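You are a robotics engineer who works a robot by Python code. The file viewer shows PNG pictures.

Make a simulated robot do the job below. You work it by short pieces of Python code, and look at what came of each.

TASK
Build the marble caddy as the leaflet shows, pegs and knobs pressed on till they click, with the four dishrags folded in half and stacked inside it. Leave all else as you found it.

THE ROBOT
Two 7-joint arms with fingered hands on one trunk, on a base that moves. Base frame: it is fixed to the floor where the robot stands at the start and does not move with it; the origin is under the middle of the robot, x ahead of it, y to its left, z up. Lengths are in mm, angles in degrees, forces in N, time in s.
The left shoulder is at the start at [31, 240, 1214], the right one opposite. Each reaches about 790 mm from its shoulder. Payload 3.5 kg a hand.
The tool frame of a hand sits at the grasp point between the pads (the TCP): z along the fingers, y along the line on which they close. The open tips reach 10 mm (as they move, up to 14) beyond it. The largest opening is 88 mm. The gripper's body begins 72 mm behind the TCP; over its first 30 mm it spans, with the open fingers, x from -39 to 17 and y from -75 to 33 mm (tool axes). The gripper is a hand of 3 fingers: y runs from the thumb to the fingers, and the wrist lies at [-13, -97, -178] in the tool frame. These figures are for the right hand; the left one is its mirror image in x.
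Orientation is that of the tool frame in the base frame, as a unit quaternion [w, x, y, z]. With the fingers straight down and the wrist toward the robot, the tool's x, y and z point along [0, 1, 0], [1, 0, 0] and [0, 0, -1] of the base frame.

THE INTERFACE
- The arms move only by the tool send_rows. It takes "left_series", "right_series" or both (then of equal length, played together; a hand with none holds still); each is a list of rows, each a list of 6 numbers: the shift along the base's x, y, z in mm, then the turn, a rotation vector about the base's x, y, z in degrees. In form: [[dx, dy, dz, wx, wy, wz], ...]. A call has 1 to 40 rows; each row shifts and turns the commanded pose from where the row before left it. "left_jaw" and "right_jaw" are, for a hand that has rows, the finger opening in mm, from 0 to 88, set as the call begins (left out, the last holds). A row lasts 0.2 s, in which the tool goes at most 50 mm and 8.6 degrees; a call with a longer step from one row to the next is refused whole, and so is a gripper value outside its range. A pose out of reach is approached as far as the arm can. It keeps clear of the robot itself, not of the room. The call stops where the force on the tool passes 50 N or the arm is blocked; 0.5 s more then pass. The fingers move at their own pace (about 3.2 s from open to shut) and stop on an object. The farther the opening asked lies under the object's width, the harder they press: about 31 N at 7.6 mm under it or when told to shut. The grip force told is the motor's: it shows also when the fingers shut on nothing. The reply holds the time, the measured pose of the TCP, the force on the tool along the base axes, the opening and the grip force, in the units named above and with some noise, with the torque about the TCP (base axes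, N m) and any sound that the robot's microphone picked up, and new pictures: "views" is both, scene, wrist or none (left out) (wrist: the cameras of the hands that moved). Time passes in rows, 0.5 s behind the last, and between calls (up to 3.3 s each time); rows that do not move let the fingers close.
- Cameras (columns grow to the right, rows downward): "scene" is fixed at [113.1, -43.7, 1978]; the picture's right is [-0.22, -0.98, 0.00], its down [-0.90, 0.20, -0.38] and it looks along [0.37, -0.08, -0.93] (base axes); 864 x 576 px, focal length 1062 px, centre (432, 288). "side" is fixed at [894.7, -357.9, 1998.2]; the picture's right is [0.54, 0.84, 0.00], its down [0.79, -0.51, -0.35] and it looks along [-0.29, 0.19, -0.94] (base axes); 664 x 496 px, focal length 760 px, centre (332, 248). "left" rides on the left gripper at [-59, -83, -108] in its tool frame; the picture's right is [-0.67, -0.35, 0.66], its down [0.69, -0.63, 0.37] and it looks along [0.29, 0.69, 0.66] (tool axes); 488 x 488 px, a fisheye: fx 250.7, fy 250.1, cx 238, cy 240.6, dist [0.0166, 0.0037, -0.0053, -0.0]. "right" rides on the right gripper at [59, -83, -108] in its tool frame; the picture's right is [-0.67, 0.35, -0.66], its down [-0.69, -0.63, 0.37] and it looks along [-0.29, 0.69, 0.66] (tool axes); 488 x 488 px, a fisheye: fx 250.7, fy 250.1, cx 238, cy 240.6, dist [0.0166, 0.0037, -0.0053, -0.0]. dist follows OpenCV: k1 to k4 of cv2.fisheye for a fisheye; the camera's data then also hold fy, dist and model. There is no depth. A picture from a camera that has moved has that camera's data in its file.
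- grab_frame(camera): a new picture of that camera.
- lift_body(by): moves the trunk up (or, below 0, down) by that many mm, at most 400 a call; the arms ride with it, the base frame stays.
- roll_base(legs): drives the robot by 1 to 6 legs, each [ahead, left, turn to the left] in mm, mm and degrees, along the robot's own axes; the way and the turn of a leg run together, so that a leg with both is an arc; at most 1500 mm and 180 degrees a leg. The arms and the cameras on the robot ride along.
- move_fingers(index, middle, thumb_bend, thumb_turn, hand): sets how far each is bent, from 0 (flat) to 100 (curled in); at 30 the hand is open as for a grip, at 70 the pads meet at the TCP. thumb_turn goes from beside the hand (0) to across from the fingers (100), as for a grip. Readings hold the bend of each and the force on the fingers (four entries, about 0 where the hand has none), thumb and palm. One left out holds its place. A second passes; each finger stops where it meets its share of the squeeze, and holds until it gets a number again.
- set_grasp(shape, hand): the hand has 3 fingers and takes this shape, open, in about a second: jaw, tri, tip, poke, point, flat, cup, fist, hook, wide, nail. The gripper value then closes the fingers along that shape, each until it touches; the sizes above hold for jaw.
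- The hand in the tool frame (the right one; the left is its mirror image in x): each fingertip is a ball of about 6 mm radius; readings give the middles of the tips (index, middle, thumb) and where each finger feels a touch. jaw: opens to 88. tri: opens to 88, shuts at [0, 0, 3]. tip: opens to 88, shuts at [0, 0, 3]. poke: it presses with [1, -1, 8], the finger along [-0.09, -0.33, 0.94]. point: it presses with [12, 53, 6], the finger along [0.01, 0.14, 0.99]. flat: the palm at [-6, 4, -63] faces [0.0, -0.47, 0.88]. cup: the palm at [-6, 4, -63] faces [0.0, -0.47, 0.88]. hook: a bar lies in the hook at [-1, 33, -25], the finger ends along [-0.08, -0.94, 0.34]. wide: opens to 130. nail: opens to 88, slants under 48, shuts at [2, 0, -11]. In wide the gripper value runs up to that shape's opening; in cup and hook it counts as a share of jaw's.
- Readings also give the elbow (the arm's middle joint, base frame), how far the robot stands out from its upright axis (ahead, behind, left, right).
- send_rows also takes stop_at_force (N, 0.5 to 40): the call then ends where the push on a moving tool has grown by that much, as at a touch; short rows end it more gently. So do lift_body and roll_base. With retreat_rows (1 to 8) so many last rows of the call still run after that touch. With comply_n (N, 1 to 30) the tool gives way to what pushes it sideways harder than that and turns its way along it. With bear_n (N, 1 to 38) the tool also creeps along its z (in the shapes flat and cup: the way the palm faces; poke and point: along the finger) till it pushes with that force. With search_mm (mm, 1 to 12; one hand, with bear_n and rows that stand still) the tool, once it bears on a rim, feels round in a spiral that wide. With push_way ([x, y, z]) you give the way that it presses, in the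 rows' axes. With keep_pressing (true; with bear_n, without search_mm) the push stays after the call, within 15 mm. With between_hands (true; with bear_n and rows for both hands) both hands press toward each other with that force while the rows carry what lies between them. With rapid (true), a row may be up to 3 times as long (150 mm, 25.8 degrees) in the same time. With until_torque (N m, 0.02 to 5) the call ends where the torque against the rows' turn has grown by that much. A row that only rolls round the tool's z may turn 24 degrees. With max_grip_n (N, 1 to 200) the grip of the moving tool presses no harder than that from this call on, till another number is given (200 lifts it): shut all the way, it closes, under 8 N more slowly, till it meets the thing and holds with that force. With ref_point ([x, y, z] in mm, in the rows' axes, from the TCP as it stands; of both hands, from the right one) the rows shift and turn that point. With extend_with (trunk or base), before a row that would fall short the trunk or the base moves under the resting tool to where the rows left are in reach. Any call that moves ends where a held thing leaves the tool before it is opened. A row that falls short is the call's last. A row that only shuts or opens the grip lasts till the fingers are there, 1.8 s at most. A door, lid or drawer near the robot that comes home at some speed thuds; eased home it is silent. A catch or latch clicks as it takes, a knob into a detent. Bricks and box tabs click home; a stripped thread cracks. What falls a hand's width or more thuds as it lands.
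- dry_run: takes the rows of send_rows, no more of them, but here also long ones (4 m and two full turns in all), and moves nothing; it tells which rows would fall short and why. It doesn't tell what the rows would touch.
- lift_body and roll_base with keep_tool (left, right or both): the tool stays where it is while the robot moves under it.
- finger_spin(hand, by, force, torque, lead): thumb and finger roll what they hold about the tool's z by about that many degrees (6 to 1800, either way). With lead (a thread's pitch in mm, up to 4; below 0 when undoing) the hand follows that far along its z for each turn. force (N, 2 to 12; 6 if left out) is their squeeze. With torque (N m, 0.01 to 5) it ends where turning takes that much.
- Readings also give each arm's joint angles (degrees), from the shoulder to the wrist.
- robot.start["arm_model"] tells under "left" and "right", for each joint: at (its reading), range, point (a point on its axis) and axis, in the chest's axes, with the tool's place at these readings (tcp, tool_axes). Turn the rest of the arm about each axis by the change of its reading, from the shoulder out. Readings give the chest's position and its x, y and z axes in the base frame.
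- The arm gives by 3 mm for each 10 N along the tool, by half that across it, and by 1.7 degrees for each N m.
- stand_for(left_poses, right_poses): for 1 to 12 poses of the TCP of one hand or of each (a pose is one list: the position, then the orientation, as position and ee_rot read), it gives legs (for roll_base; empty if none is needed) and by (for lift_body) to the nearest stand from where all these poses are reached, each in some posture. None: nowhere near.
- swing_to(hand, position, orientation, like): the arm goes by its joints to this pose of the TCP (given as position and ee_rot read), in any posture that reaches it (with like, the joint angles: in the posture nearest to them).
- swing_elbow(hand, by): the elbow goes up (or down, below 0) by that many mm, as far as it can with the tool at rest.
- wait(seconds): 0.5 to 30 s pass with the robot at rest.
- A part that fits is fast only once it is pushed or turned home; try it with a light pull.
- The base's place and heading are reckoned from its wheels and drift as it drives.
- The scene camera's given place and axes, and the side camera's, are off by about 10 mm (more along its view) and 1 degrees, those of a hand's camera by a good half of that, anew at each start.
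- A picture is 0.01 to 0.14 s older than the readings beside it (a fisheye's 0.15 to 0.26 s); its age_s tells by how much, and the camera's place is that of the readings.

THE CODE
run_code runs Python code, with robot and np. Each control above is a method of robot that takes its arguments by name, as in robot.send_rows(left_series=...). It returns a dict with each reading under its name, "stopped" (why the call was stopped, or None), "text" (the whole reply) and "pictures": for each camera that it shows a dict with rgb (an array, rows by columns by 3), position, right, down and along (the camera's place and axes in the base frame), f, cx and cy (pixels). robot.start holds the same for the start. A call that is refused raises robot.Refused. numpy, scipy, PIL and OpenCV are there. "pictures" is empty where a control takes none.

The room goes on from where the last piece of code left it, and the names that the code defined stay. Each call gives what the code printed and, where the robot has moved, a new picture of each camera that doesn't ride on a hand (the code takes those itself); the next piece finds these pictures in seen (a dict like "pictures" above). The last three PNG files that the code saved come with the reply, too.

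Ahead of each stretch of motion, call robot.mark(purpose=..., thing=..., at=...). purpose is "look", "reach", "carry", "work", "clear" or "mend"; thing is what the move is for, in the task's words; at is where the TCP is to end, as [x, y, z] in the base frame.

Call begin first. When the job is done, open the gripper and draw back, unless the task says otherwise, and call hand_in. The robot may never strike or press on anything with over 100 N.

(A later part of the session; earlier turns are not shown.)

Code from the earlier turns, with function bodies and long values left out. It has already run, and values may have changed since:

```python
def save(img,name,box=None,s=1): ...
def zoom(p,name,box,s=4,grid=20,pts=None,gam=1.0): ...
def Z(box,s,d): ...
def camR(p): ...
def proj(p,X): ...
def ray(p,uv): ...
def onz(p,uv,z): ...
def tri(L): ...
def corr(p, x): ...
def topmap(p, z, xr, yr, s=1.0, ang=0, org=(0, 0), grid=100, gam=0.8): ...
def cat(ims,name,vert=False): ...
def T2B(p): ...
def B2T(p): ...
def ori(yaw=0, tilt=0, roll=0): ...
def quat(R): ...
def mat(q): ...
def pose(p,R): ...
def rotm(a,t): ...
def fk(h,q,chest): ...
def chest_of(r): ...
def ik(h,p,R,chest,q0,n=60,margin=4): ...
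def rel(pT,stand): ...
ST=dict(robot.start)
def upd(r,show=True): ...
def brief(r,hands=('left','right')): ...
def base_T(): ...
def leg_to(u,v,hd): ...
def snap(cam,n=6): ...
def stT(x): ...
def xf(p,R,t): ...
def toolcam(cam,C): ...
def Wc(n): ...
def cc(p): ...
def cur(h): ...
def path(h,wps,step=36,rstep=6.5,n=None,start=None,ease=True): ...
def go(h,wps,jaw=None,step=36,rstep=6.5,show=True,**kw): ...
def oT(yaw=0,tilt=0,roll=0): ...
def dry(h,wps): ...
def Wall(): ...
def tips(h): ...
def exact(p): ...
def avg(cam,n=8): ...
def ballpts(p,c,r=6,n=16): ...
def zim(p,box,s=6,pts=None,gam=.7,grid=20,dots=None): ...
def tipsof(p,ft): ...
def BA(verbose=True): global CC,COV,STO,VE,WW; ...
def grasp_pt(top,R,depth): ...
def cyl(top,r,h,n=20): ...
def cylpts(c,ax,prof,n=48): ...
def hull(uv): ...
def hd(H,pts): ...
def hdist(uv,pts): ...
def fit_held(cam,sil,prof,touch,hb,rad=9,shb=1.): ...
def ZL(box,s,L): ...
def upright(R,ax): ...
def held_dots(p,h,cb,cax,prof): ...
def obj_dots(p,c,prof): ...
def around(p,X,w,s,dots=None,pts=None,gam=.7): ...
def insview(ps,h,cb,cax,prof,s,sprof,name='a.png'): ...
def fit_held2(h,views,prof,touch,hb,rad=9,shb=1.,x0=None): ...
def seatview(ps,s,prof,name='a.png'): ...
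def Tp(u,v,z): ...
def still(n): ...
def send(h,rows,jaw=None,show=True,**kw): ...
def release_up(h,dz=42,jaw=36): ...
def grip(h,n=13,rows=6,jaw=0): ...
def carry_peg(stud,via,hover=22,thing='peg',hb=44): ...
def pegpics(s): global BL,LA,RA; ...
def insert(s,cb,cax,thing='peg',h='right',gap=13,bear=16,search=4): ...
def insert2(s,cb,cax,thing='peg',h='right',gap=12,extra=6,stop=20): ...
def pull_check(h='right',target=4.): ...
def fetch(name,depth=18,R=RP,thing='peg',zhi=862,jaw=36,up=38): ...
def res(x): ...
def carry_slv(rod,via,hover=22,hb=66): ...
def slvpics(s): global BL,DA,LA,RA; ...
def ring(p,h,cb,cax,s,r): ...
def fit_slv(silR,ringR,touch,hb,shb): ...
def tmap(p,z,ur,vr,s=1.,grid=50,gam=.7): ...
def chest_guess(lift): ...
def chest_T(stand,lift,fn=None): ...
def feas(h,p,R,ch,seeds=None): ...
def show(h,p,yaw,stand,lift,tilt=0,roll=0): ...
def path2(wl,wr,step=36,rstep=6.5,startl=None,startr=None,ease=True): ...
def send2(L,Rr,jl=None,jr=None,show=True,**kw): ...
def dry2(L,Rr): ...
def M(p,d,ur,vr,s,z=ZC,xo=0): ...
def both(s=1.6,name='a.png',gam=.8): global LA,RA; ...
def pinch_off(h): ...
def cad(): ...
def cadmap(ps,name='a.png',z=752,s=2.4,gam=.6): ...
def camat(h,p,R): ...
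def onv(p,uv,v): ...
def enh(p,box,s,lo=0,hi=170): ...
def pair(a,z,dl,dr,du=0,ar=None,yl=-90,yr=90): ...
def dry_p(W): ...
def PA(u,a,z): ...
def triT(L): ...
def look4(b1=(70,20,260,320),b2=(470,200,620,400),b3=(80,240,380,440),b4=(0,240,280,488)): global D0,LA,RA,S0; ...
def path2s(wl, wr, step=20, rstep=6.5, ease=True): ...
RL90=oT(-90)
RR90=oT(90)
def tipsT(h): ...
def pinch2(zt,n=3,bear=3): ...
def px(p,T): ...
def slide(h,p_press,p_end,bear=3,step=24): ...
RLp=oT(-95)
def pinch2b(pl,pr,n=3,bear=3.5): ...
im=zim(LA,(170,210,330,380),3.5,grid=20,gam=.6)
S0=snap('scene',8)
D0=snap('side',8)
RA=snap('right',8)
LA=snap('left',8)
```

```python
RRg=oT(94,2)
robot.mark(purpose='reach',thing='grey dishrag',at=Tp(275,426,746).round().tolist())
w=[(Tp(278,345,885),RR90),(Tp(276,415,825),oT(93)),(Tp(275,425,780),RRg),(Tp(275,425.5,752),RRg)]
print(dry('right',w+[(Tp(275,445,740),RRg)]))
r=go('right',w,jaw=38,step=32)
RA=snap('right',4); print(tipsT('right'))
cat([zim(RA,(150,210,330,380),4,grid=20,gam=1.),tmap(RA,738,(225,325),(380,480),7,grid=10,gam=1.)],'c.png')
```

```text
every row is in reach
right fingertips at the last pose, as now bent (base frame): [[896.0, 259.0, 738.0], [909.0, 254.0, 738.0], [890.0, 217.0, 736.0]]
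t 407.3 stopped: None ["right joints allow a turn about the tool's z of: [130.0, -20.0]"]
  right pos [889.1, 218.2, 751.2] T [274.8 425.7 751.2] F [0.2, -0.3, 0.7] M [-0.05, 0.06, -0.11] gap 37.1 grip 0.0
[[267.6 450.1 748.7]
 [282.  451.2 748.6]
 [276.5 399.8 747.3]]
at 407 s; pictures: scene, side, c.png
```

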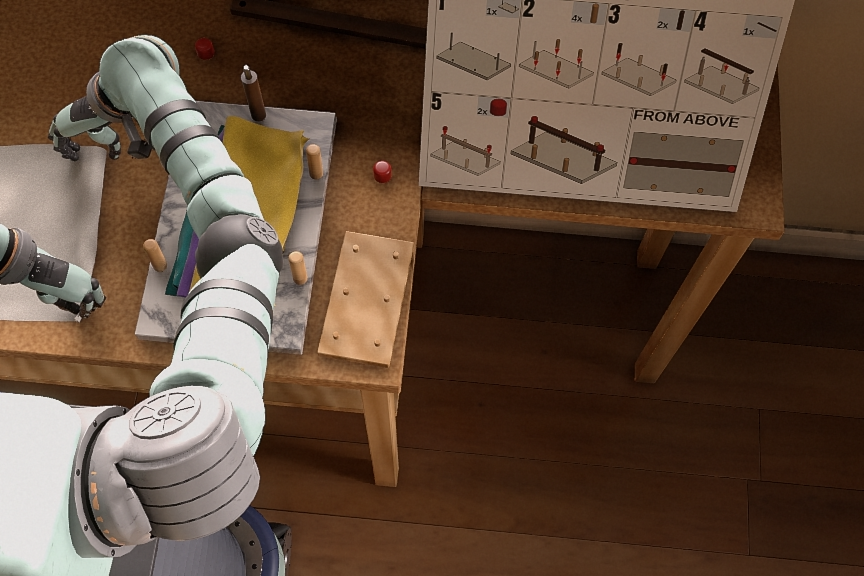

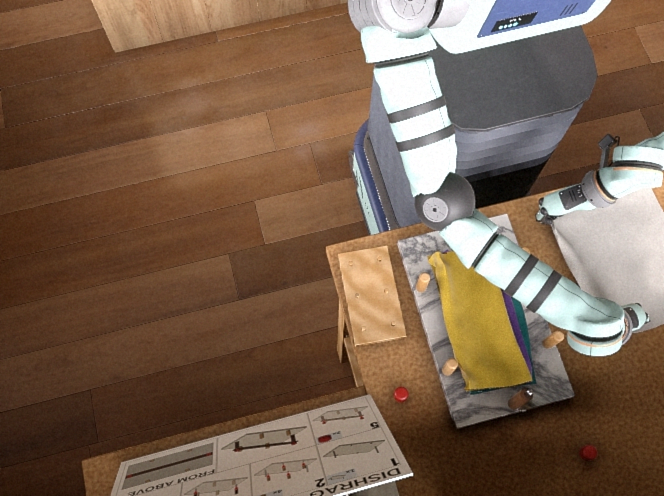

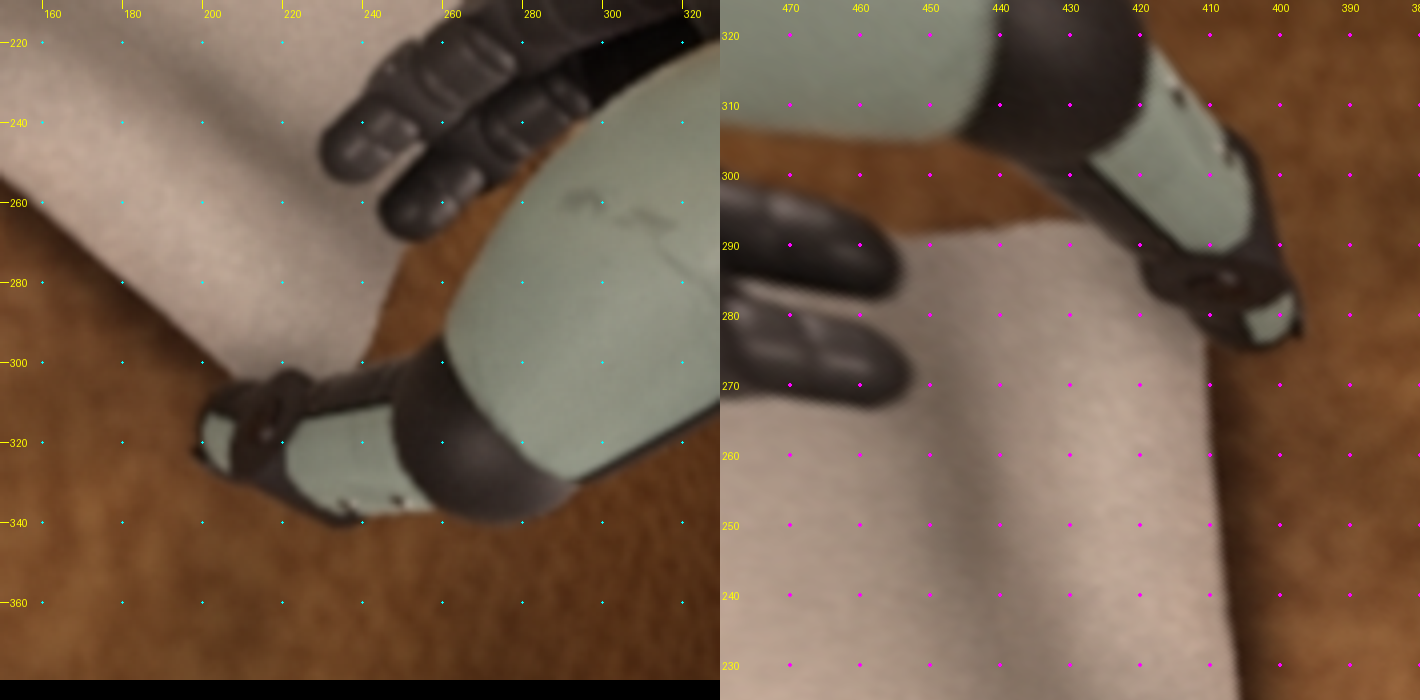

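```python
robot.mark(purpose='work',thing='grey dishrag',at=Tp(274,442,741).round().tolist())
r=send('right',[[0,0,-6,0,0,0],[0,0,-3.5,0,0,0]]+still(3),bear_n=3.5); print(tipsT('right'))
RA=snap('right',3); im1=zim(RA,(150,210,330,380),4,grid=20,gam=1.)
d=Tp(-.15,2.3,0)-Tp(0,0,0)
r=send('right',[[d[0],d[1],0,0,0,0]]*7+still(3),0,bear_n=3.5,max_grip_n=15)
print(ST['right_fingertips'],tipsT('right'))
RA=snap('right',3); cat([im1,zim(RA,(150,210,330,380),4,grid=20,gam=1.)],'a.png')
LA=snap('left',3); S0=snap('scene',3); cat([zim(LA,(70,370,200,488),6,grid=20,gam=1.),zim(S0,(40,110,140,210),7,grid=20,gam=1.)],'b.png')
```

```text
t 408.5 stopped: None ["right joints allow a turn about the tool's z of: [130.0, -10.0]"]
  right pos [888.8, 218.3, 741.1] T [274.5 425.7 741.1] F [0.5, -0.6, 1.2] M [-0.03, 0.25, -0.04] gap 37.1 grip 0.1
[[267.3 450.1 738.7]
 [281.7 451.2 738.5]
 [276.2 399.8 737.1]]
t 411.0 stopped: None ["right joints allow a turn about the tool's z of: [130.0, -10.0]"]
  right pos [893.8, 233.8, 741.9] T [274.4 442.  741.9] F [1.1, -0.7, 3.7] M [-0.08, 0.08, -0.22] gap 0.0 grip 15.0
[[5.6, 1.7, 3.2], [-9.0, 2.1, 2.8], [0.9, -7.7, 3.7]] [[268.7 443.5 738.8]
 [283.2 444.7 739.1]
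 [273.9 434.4 738. ]]
at 411 s; pictures: scene, side, a.png, b.png
```

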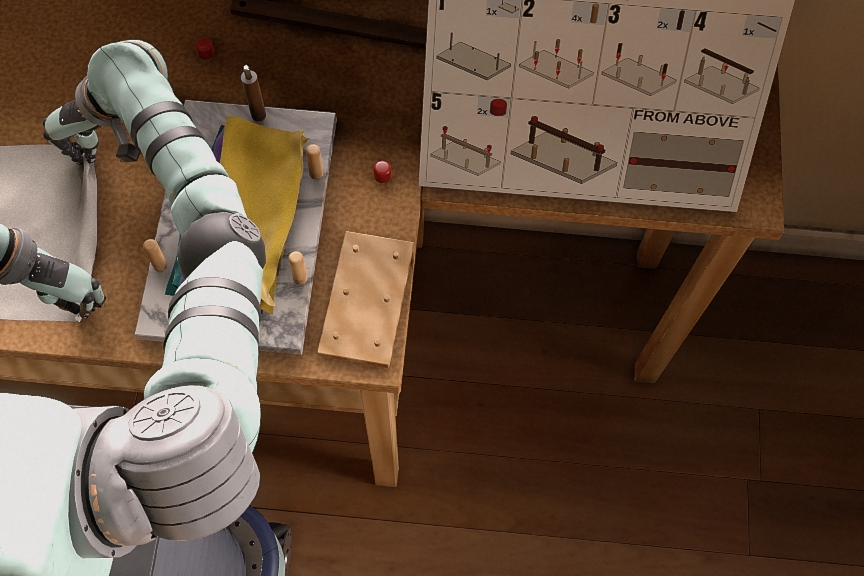

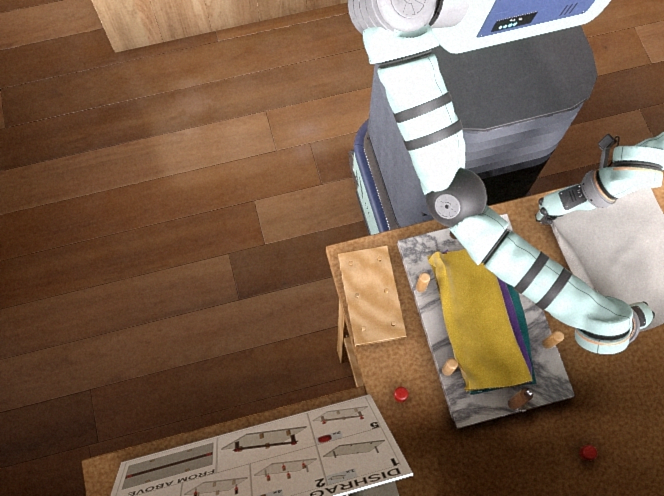

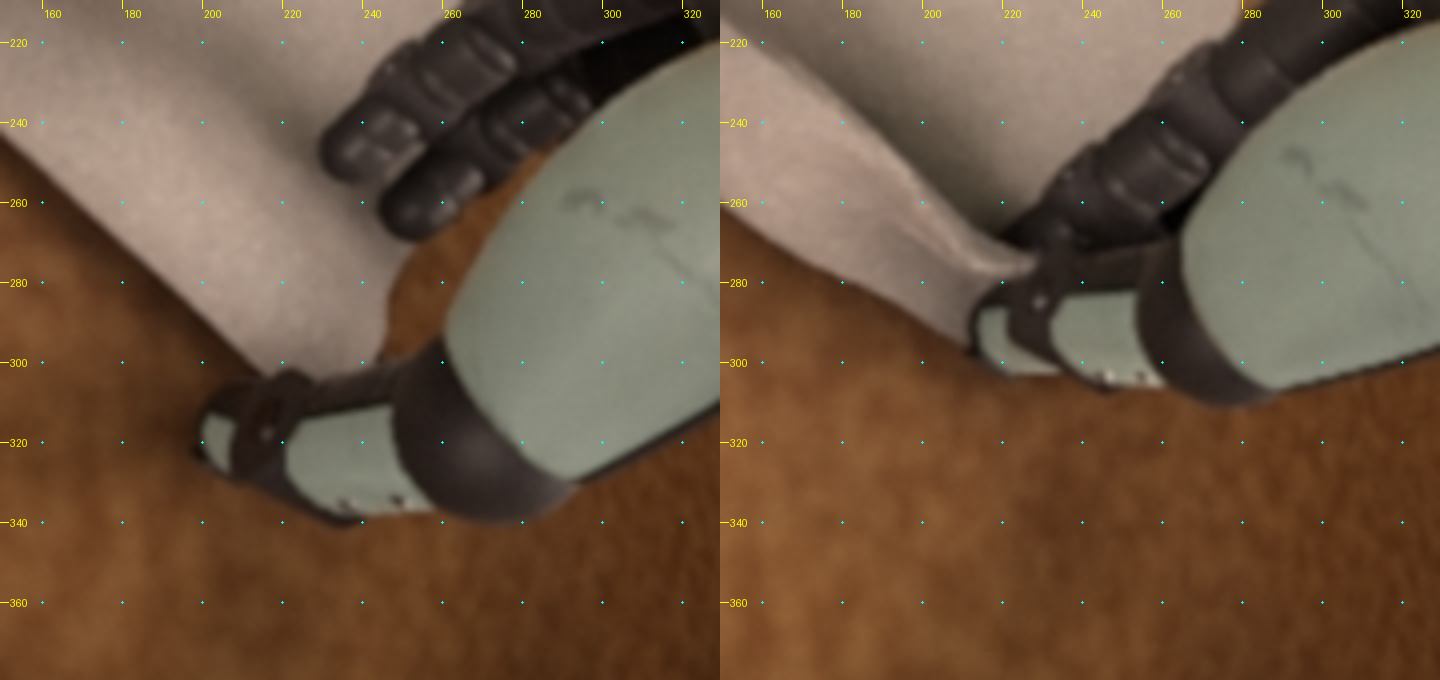

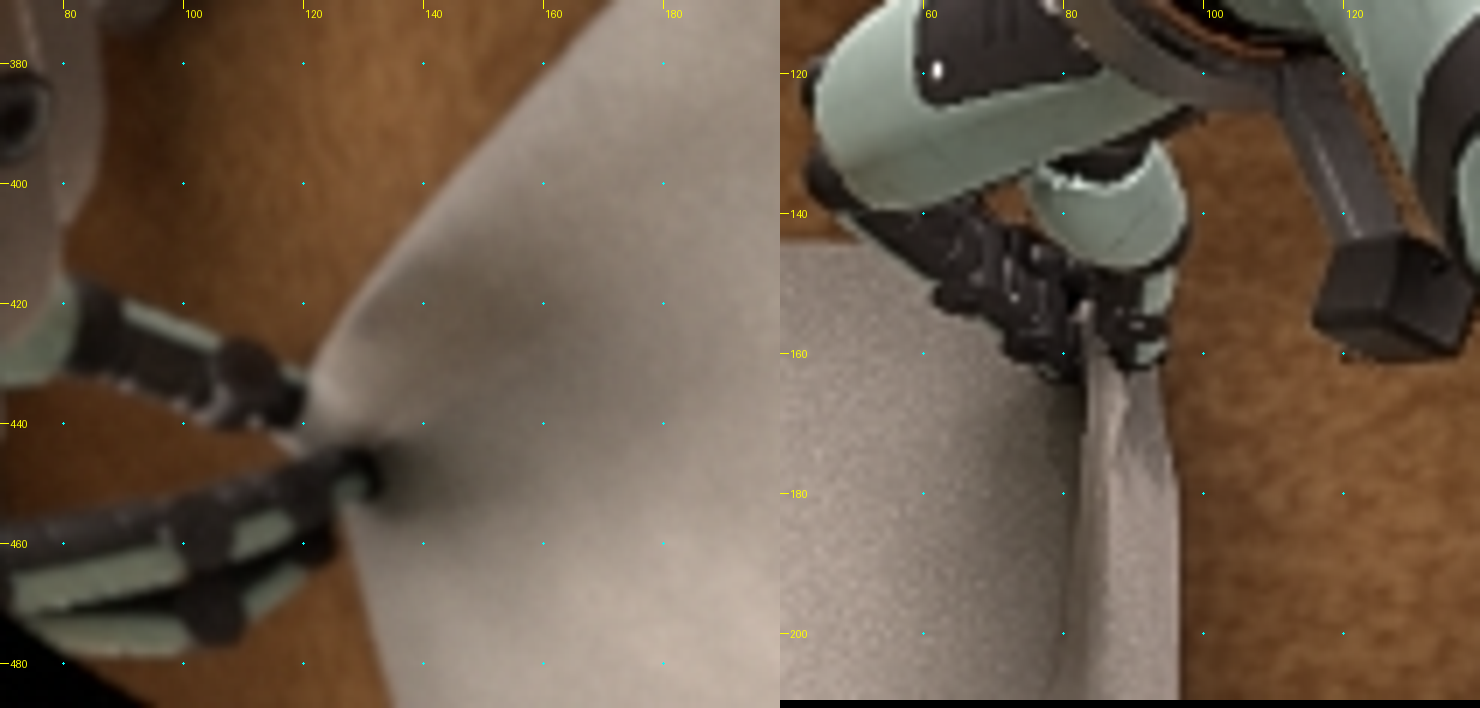

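```python
wl=[(Tp(59,396,790),RL90),(Tp(62,408,860),RL90)]
wr=[(Tp(273,438,785),oT(94)),(Tp(274,430,850),oT(93))]
L,Rr=path2s(wl,wr,step=20); print(len(L))
robot.mark(purpose='carry',thing='grey dishrag',at=Tp(95,140,1005).round().tolist())
r=send2(L,Rr)
S0=snap('scene',3); D0=snap('side',3); both(1.5,'b.png',gam=1.)
cat([zim(S0,(0,60,160,340),3,grid=20,gam=.9),zim(D0,(530,170,664,360),4.4,gam=1.4)],'a.png'); print(ST['left_fingertips'],ST['right_fingertips'])
```

```text
8
t 413.8 stopped: None ["left joints allow a turn about the tool's z of: [260.0, -90.0]", "right joints allow a turn about the tool's z of: [150.0, -30.0]"]
  left pos [681.2, 268.3, 858.2] T [ 61.7 408.  858.2] F [1.6, 1.9, -2.4] M [-0.34, 0.31, -0.06] gap 0.0 grip 14.4
  right pos [889.0, 222.4, 849.1] T [273.4 429.7 849.1] F [-0.1, 0.3, 0.5] M [-0.19, 0.12, -0.2] gap 0.0 grip 15.4
  elbows [  24.  786. 1010.] [ 72. 148. 988.] q [63.4, 49.7, -59.3, 128.5, 93.0, -71.8, 16.0] [71.8, 16.1, -38.1, 62.6, 104.1, -91.7, -21.6]
[[-5.7, -0.6, 1.9], [7.0, -2.6, 2.2], [0.4, -12.0, 1.5]] [[6.4, 3.6, 4.3], [-7.8, 1.8, 3.4], [1.9, -6.1, 4.1]]
at 414 s; pictures: scene, side, b.png, a.png
```

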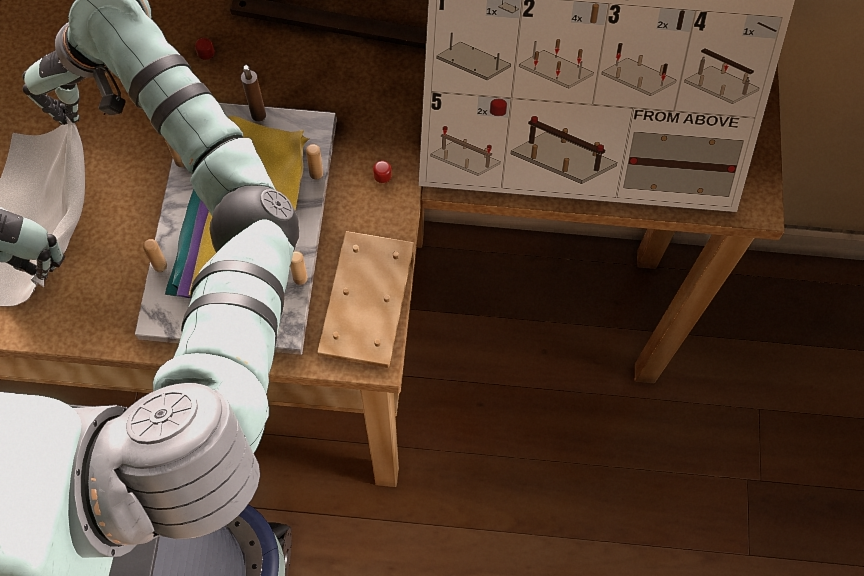

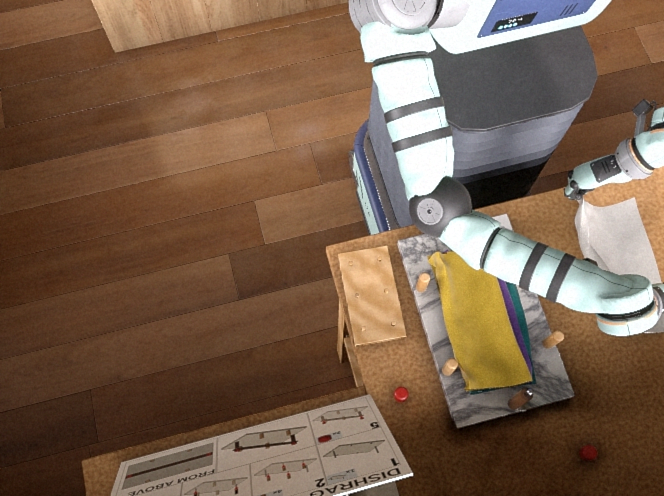

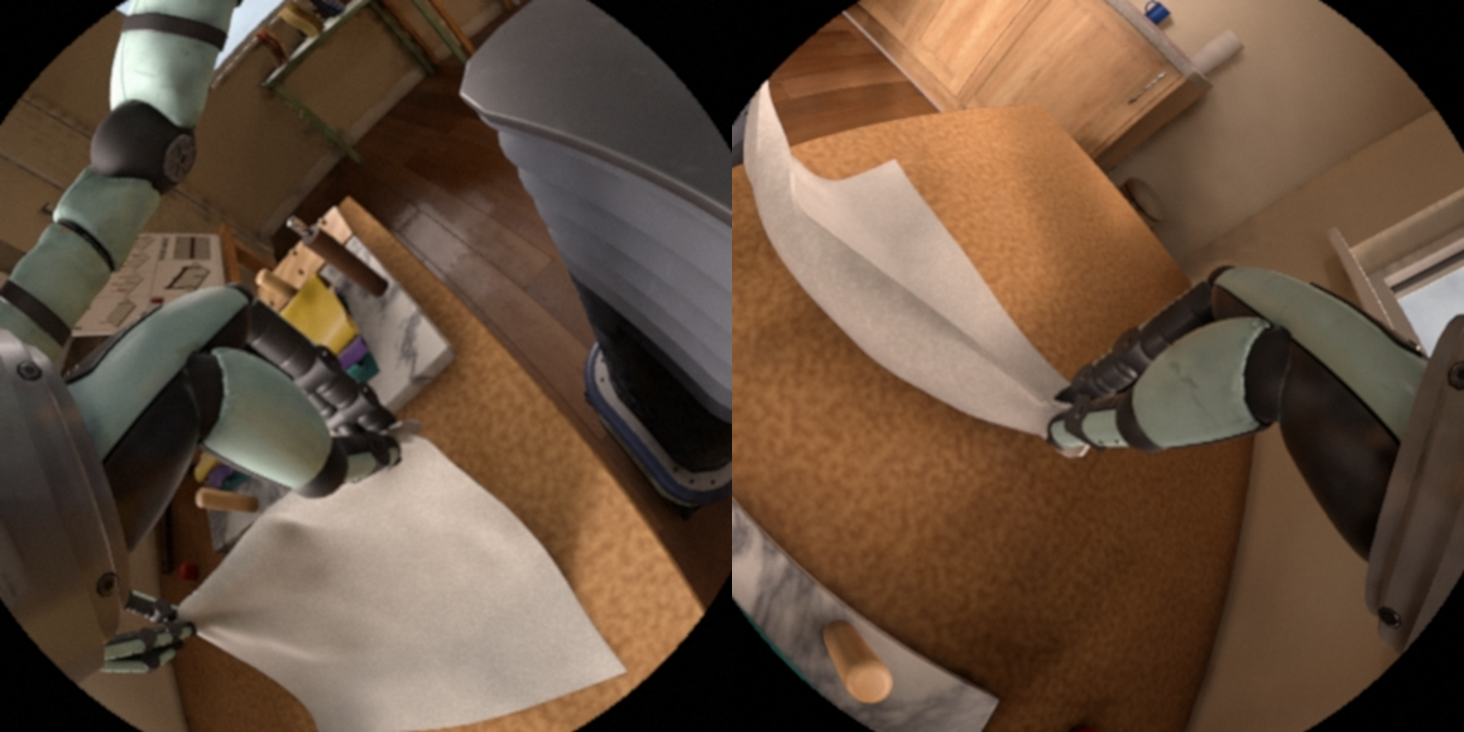

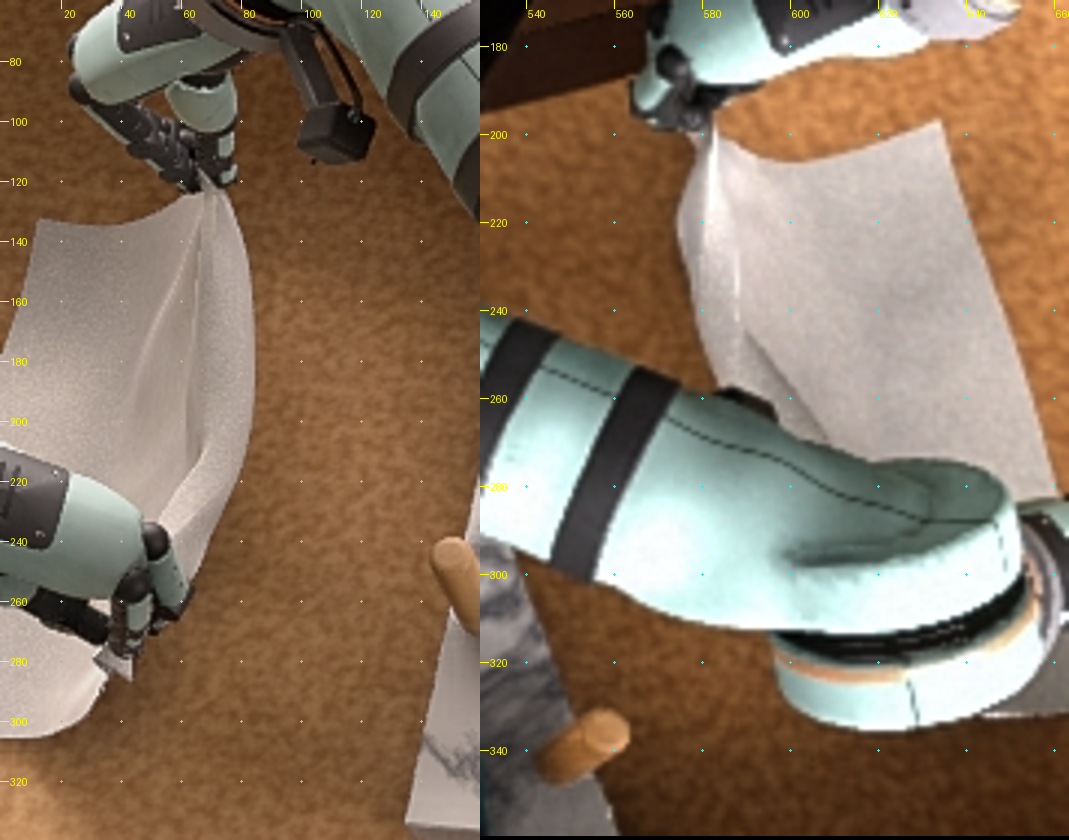

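```python
S0=snap('scene',8); RA=snap('right',8); LA=snap('left',8); D0=snap('side',8)
cat([zim(RA,(0,40,260,330),3,grid=20,gam=1.3),zim(S0,(25,100,100,300),4.3,grid=20,gam=1.1),zim(D0,(565,185,615,275),9,grid=10,gam=2)],'a.png')
cat([zim(RA,(190,255,260,320),10,grid=10,gam=1.),zim(LA,(100,390,170,450),10,grid=10,gam=1.)],'b.png')
```

```text
at 414 s; pictures: a.png, b.png
```

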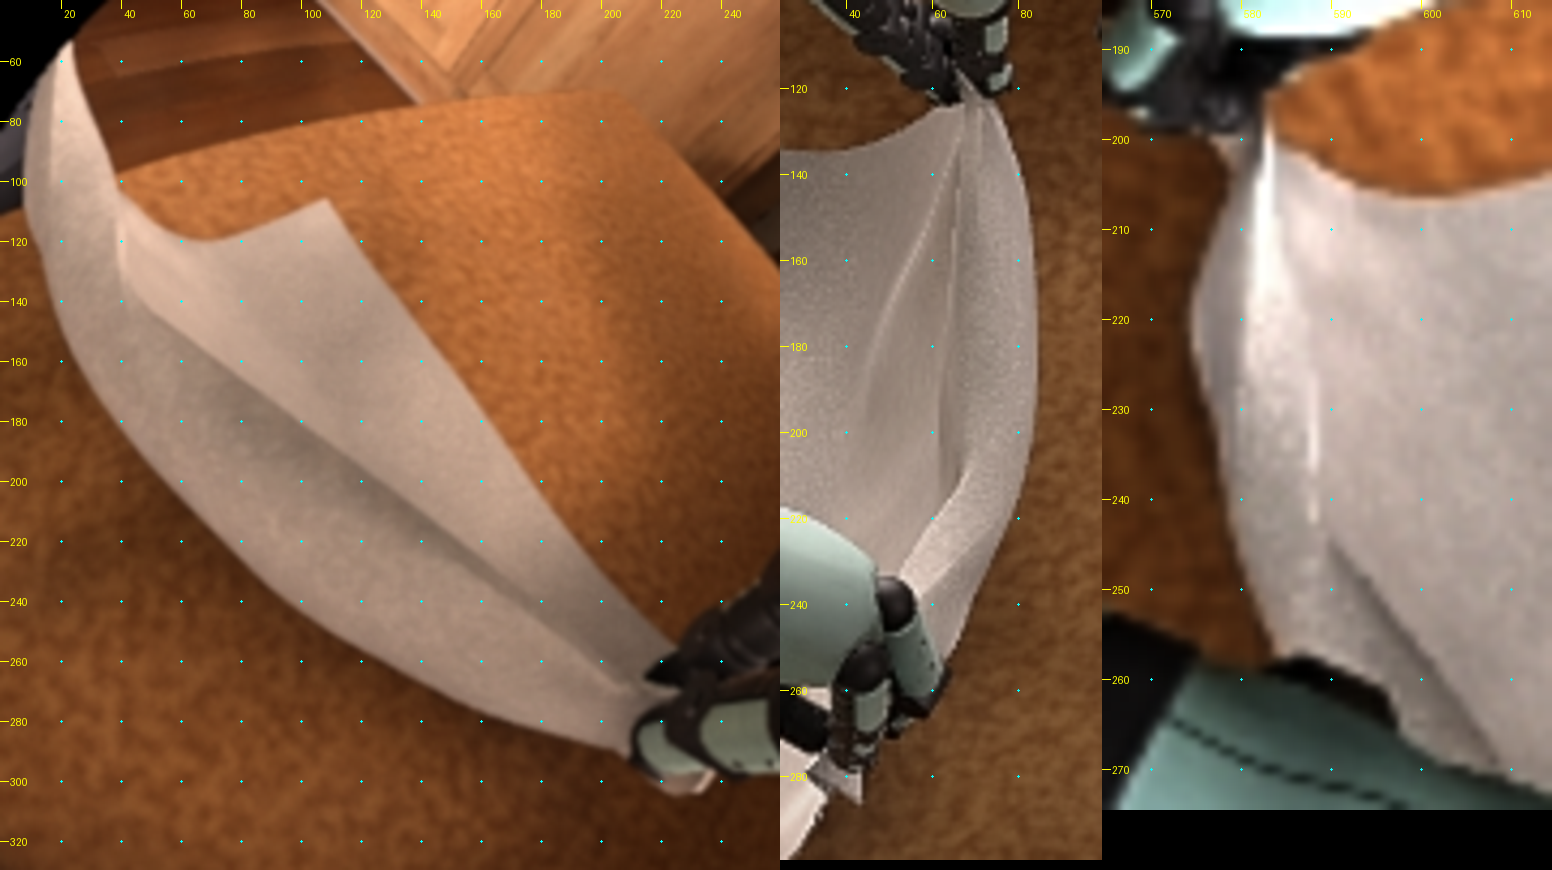

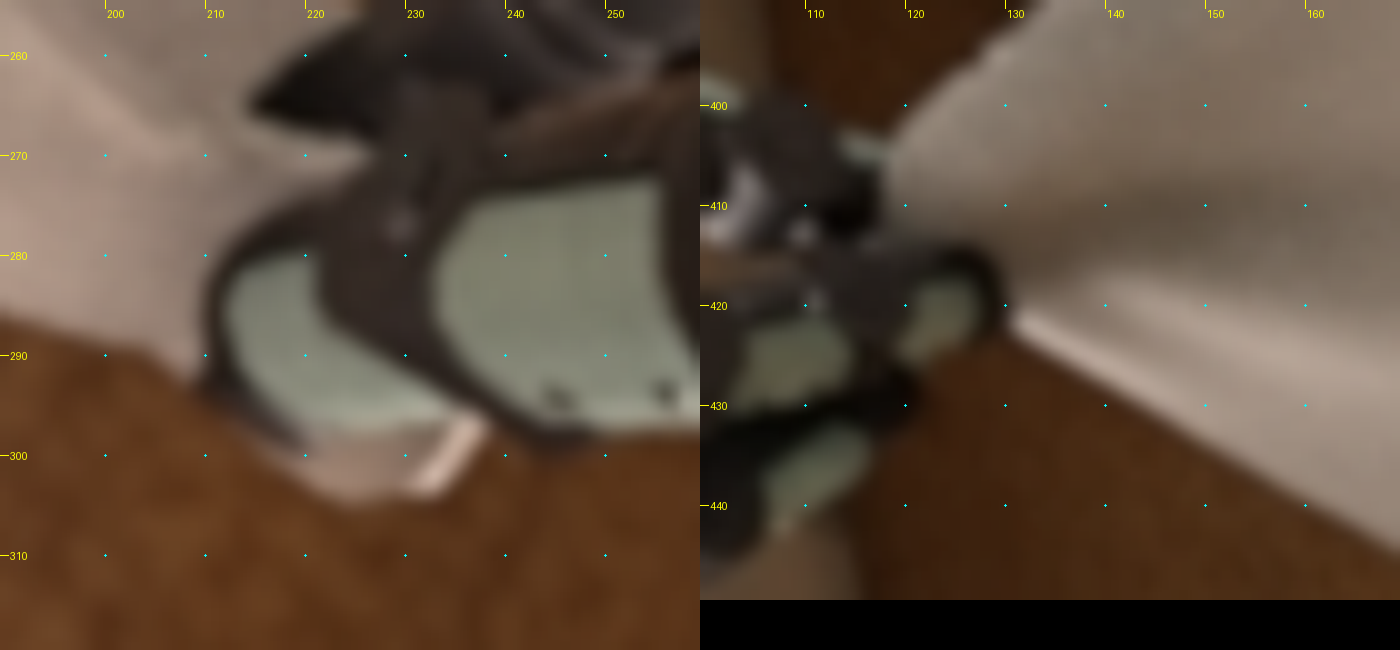

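```python
wl=[(Tp(66,405,950),RL90),(Tp(76,385,1025),RL90),(Tp(88,335,1062),RL90),(Tp(94,260,1066),RL90),(Tp(95,185,1056),RL90),(Tp(95,148,1032),RL90),(Tp(95,142,1020),RL90)]
wr=[(Tp(278,418,932),oT(92)),(Tp(288,390,1003),RR90),(Tp(300,337,1040),RR90),(Tp(306,260,1044),RR90),(Tp(307,187,1034),RR90),(Tp(307,150,1010),RR90),(Tp(307,144,998),RR90)]
L,Rr=path2s(wl,wr,step=22); print(len(L),dry2(L,Rr))
r=send2(L,Rr)
```

```text
24 ['every row is in reach', 'left fingertips at the last pose, as now bent (base frame): [[625.0, 8.0, 1019.0], [637.0, 6.0, 1019.0], [634.0, 17.0, 1019.0]]']
t 419.8 stopped: None ["left joints allow a turn about the tool's z of: [40.0, -60.0]", "right joints allow a turn about the tool's z of: [190.0, -30.0]"]
  left pos [630.2, 5.6, 1020.5] T [  95.8  142.6 1020.5] F [0.7, 0.8, -0.9] M [-0.29, 0.16, 0.08] gap 0.0 grip 14.9
  right pos [831.4, -59.5, 998.3] T [307.2 144.  998.3] F [0.2, -0.5, 0.4] M [0.08, -0.05, -0.27] gap 0.0 grip 15.5
  elbows [  85.  521. 1145.] [  55.  -11. 1076.] q [106.2, 8.8, -61.3, 79.3, 110.3, -76.3, 23.6] [75.7, 50.0, -27.7, 63.4, 140.6, -122.5, -19.1]
at 420 s; pictures: scene, side
```

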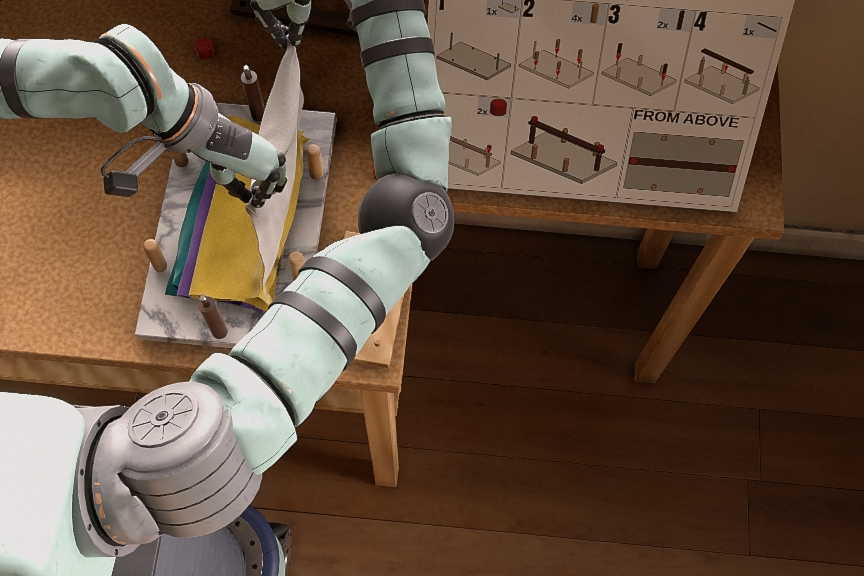

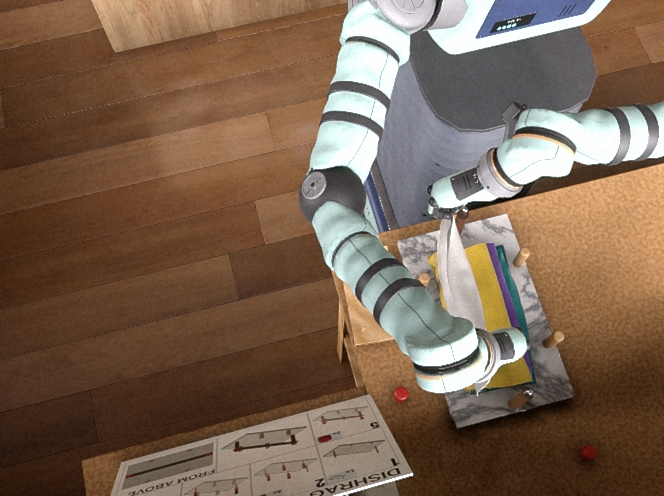

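```python
look4(b1=(200,30,350,340),b2=(380,180,580,440),b3=(200,270,440,440),b4=(0,100,260,380)); print(ST['left_fingertips'],ST['right_fingertips'])
```

```text
[[-5.7, -0.6, 1.9], [7.0, -2.6, 2.2], [0.4, -12.0, 1.5]] [[6.4, 3.6, 4.3], [-7.8, 1.8, 3.4], [1.9, -6.1, 4.1]]
at 420 s; pictures: a.png, b.png
```

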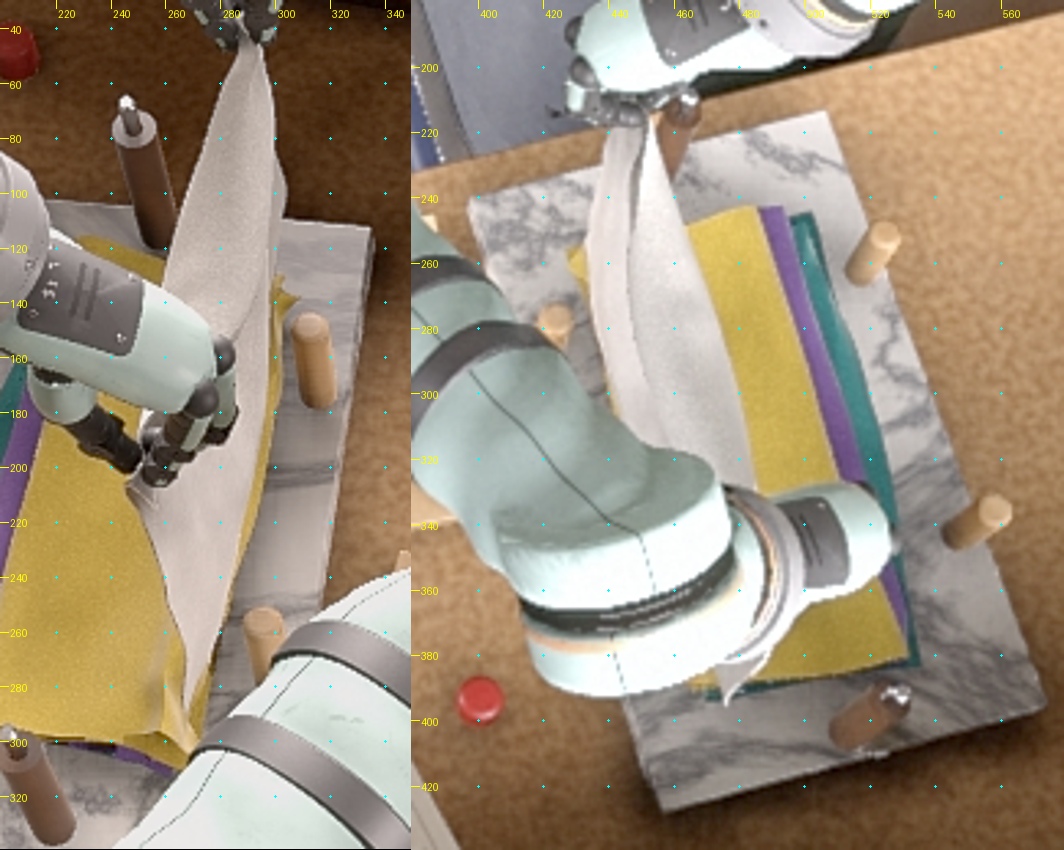

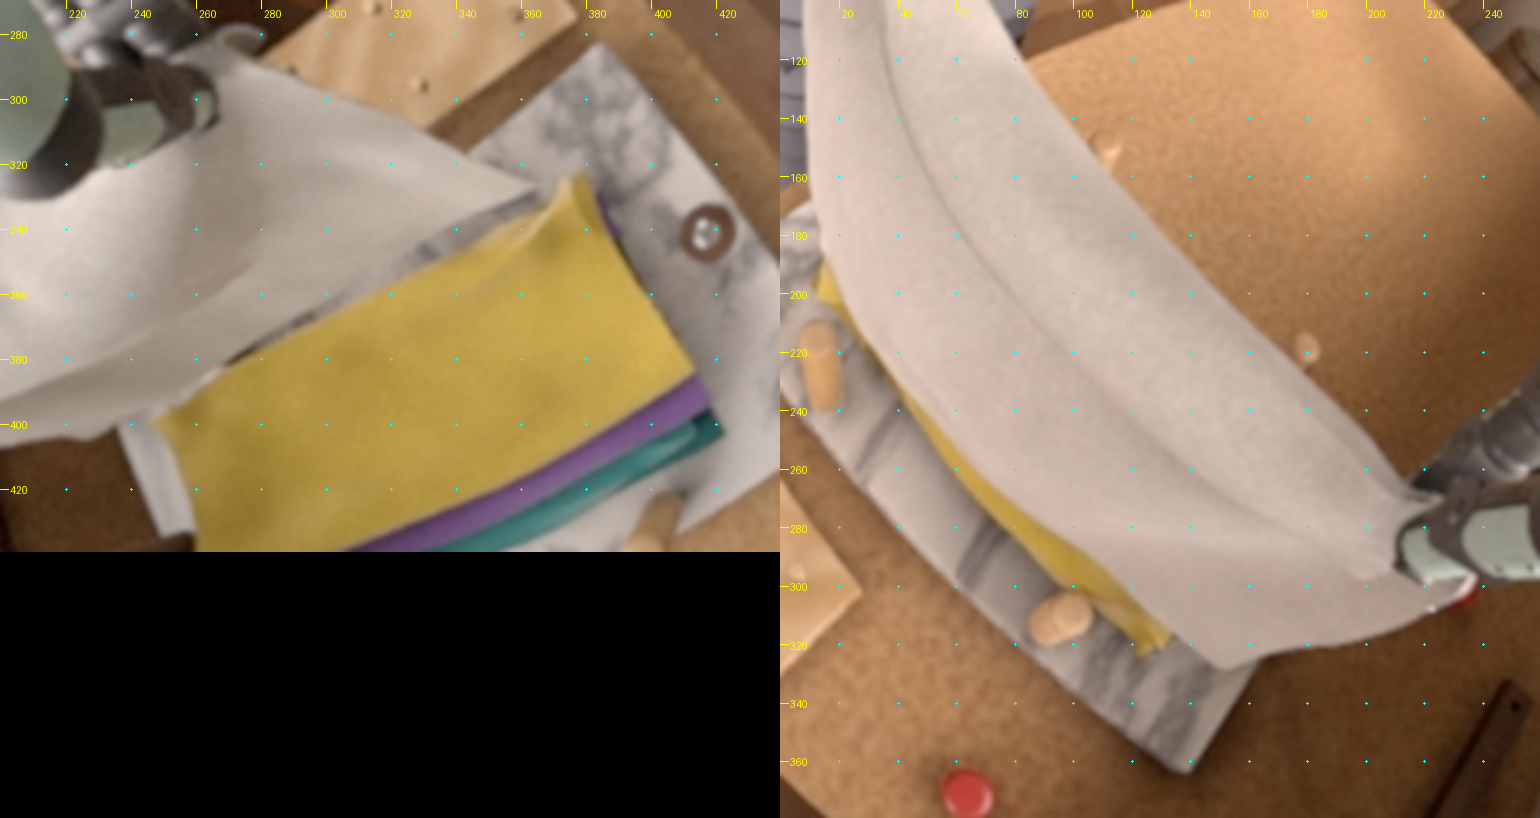

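```python
print('near',triT([(S0,(268,290)),(LA,(365.5,328))]))
print('far',triT([(D0,(475.5,395.5)),(RA,(151,329)),(LA,(226,405)),(S0,(304.5,100))]),triT([(D0,(475.5,395.5)),(RA,(151,329))]))
for z in (785,795,805): print(z,[B2T(onz(cc(LA),uv,z))[:2].round().tolist() for uv in [(340,339),(310,357),(280,376),(250,394)]],[B2T(onz(cc(RA),uv,z))[:2].round().tolist() for uv in [(25,205),(50,240),(80,272),(115,298)]],[B2T(onz(cc(S0),uv,z))[:2].round().tolist() for uv in [(280,245),(291,200),(297,150)]])
print('yellow far corner',triT([(S0,(298,131)),(RA,(129,323))]))
```

```text
near (array([ 87.5, 160.4, 785. ]), [[0.3, -0.4], [0.4, -0.0]])
far (array([334.7, 147.2, 817.1]), [[0.9, 1.3], [-1.4, -0.2], [-2.2, -0.1], [-1.2, 2.7]]) (array([333.4, 144.6, 827.1]), [[0.2, -0.1], [-0.2, 0.3]])
785 [[125.0, 150.0], [177.0, 145.0], [235.0, 144.0], [301.0, 145.0]] [[114.0, 158.0], [173.0, 153.0], [229.0, 153.0], [283.0, 159.0]] [[148.0, 155.0], [211.0, 150.0], [283.0, 152.0]]
795 [[123.0, 152.0], [173.0, 148.0], [229.0, 147.0], [293.0, 147.0]] [[119.0, 155.0], [176.0, 150.0], [230.0, 150.0], [283.0, 156.0]] [[144.0, 153.0], [206.0, 148.0], [278.0, 150.0]]
805 [[120.0, 154.0], [169.0, 150.0], [224.0, 149.0], [286.0, 149.0]] [[123.0, 152.0], [178.0, 147.0], [231.0, 147.0], [282.0, 153.0]] [[139.0, 151.0], [201.0, 146.0], [272.0, 148.0]]
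yellow far corner (array([321.6, 154.3, 765.5]), [[2.5, 1.1], [2.0, -1.6]])
at 420 s; pictures: none, as the robot has not moved
```

```python
wl=[(Tp(106,141,1020),RL90)]; wr=[(Tp(315,145,973),RR90)]
L,Rr=path2s(wl,wr,step=8); print(len(L),dry2(L,Rr))
r=send2(L,Rr)
```

```text
5 ['every row is in reach', 'left fingertips at the last pose, as now bent (base frame): [[635.0, 4.0, 1018.0], [647.0, 2.0, 1018.0], [643.0, 13.0, 1018.0]]']
t 421.8 stopped: None ["left joints allow a turn about the tool's z of: [40.0, -60.0]", "right joints allow a turn about the tool's z of: [160.0, -20.0]"]
  left pos [639.3, 0.9, 1020.1] T [ 105.9  141.  1020.1] F [-0.8, 1.2, -1.1] M [-0.15, -0.05, -0.12] gap 0.0 grip 15.1
  right pos [838.8, -61.2, 973.4] T [314.8 144.7 973.4] F [0.9, -1.3, 0.4] M [0.02, 0.24, -0.02] gap 0.0 grip 14.6
  elbows [  86.  520. 1143.] [  56.   -4. 1064.] q [105.8, 8.4, -60.9, 77.2, 110.3, -76.2, 21.8] [74.1, 47.9, -27.2, 61.1, 137.1, -120.7, -22.9]
at 422 s; pictures: scene, side
```

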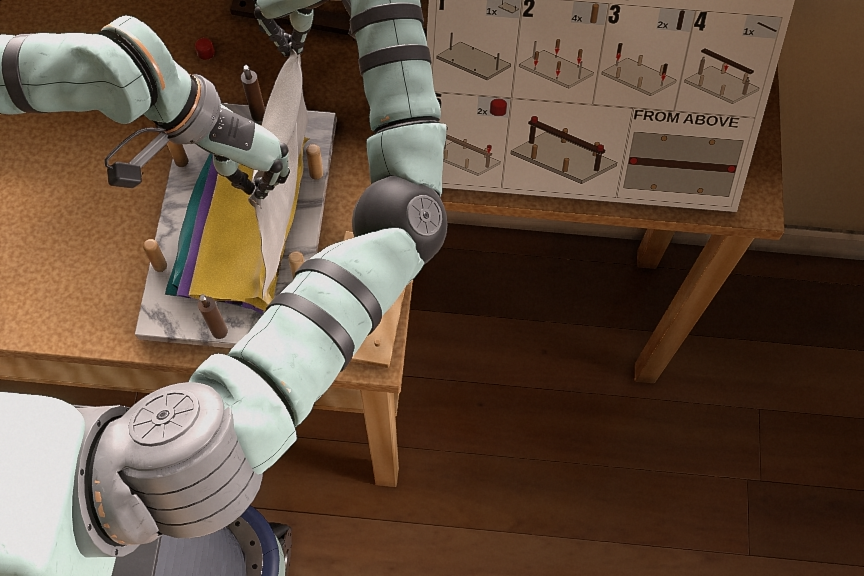

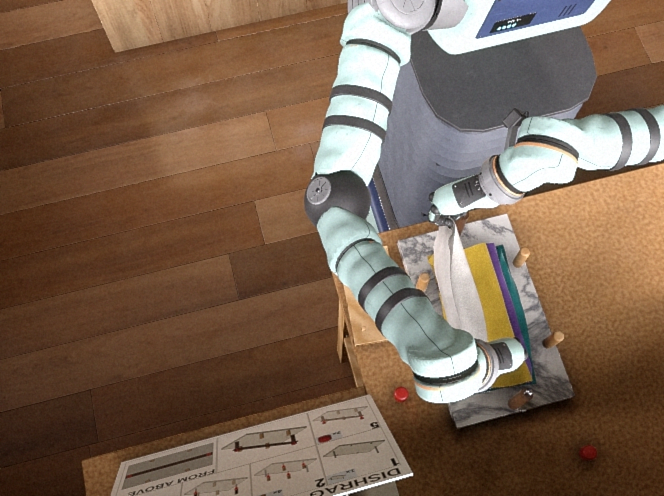

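```python
look4(b1=(200,30,350,340),b2=(380,180,580,440),b3=(200,270,440,440),b4=(0,100,260,380)); print(ST['left_fingertips'],ST['right_fingertips'])
```

```text
[[-5.7, -0.6, 1.9], [7.0, -2.6, 2.2], [0.4, -12.0, 1.5]] [[6.4, 3.6, 4.3], [-7.8, 1.8, 3.4], [1.9, -6.1, 4.1]]
at 422 s; pictures: a.png, b.png
```

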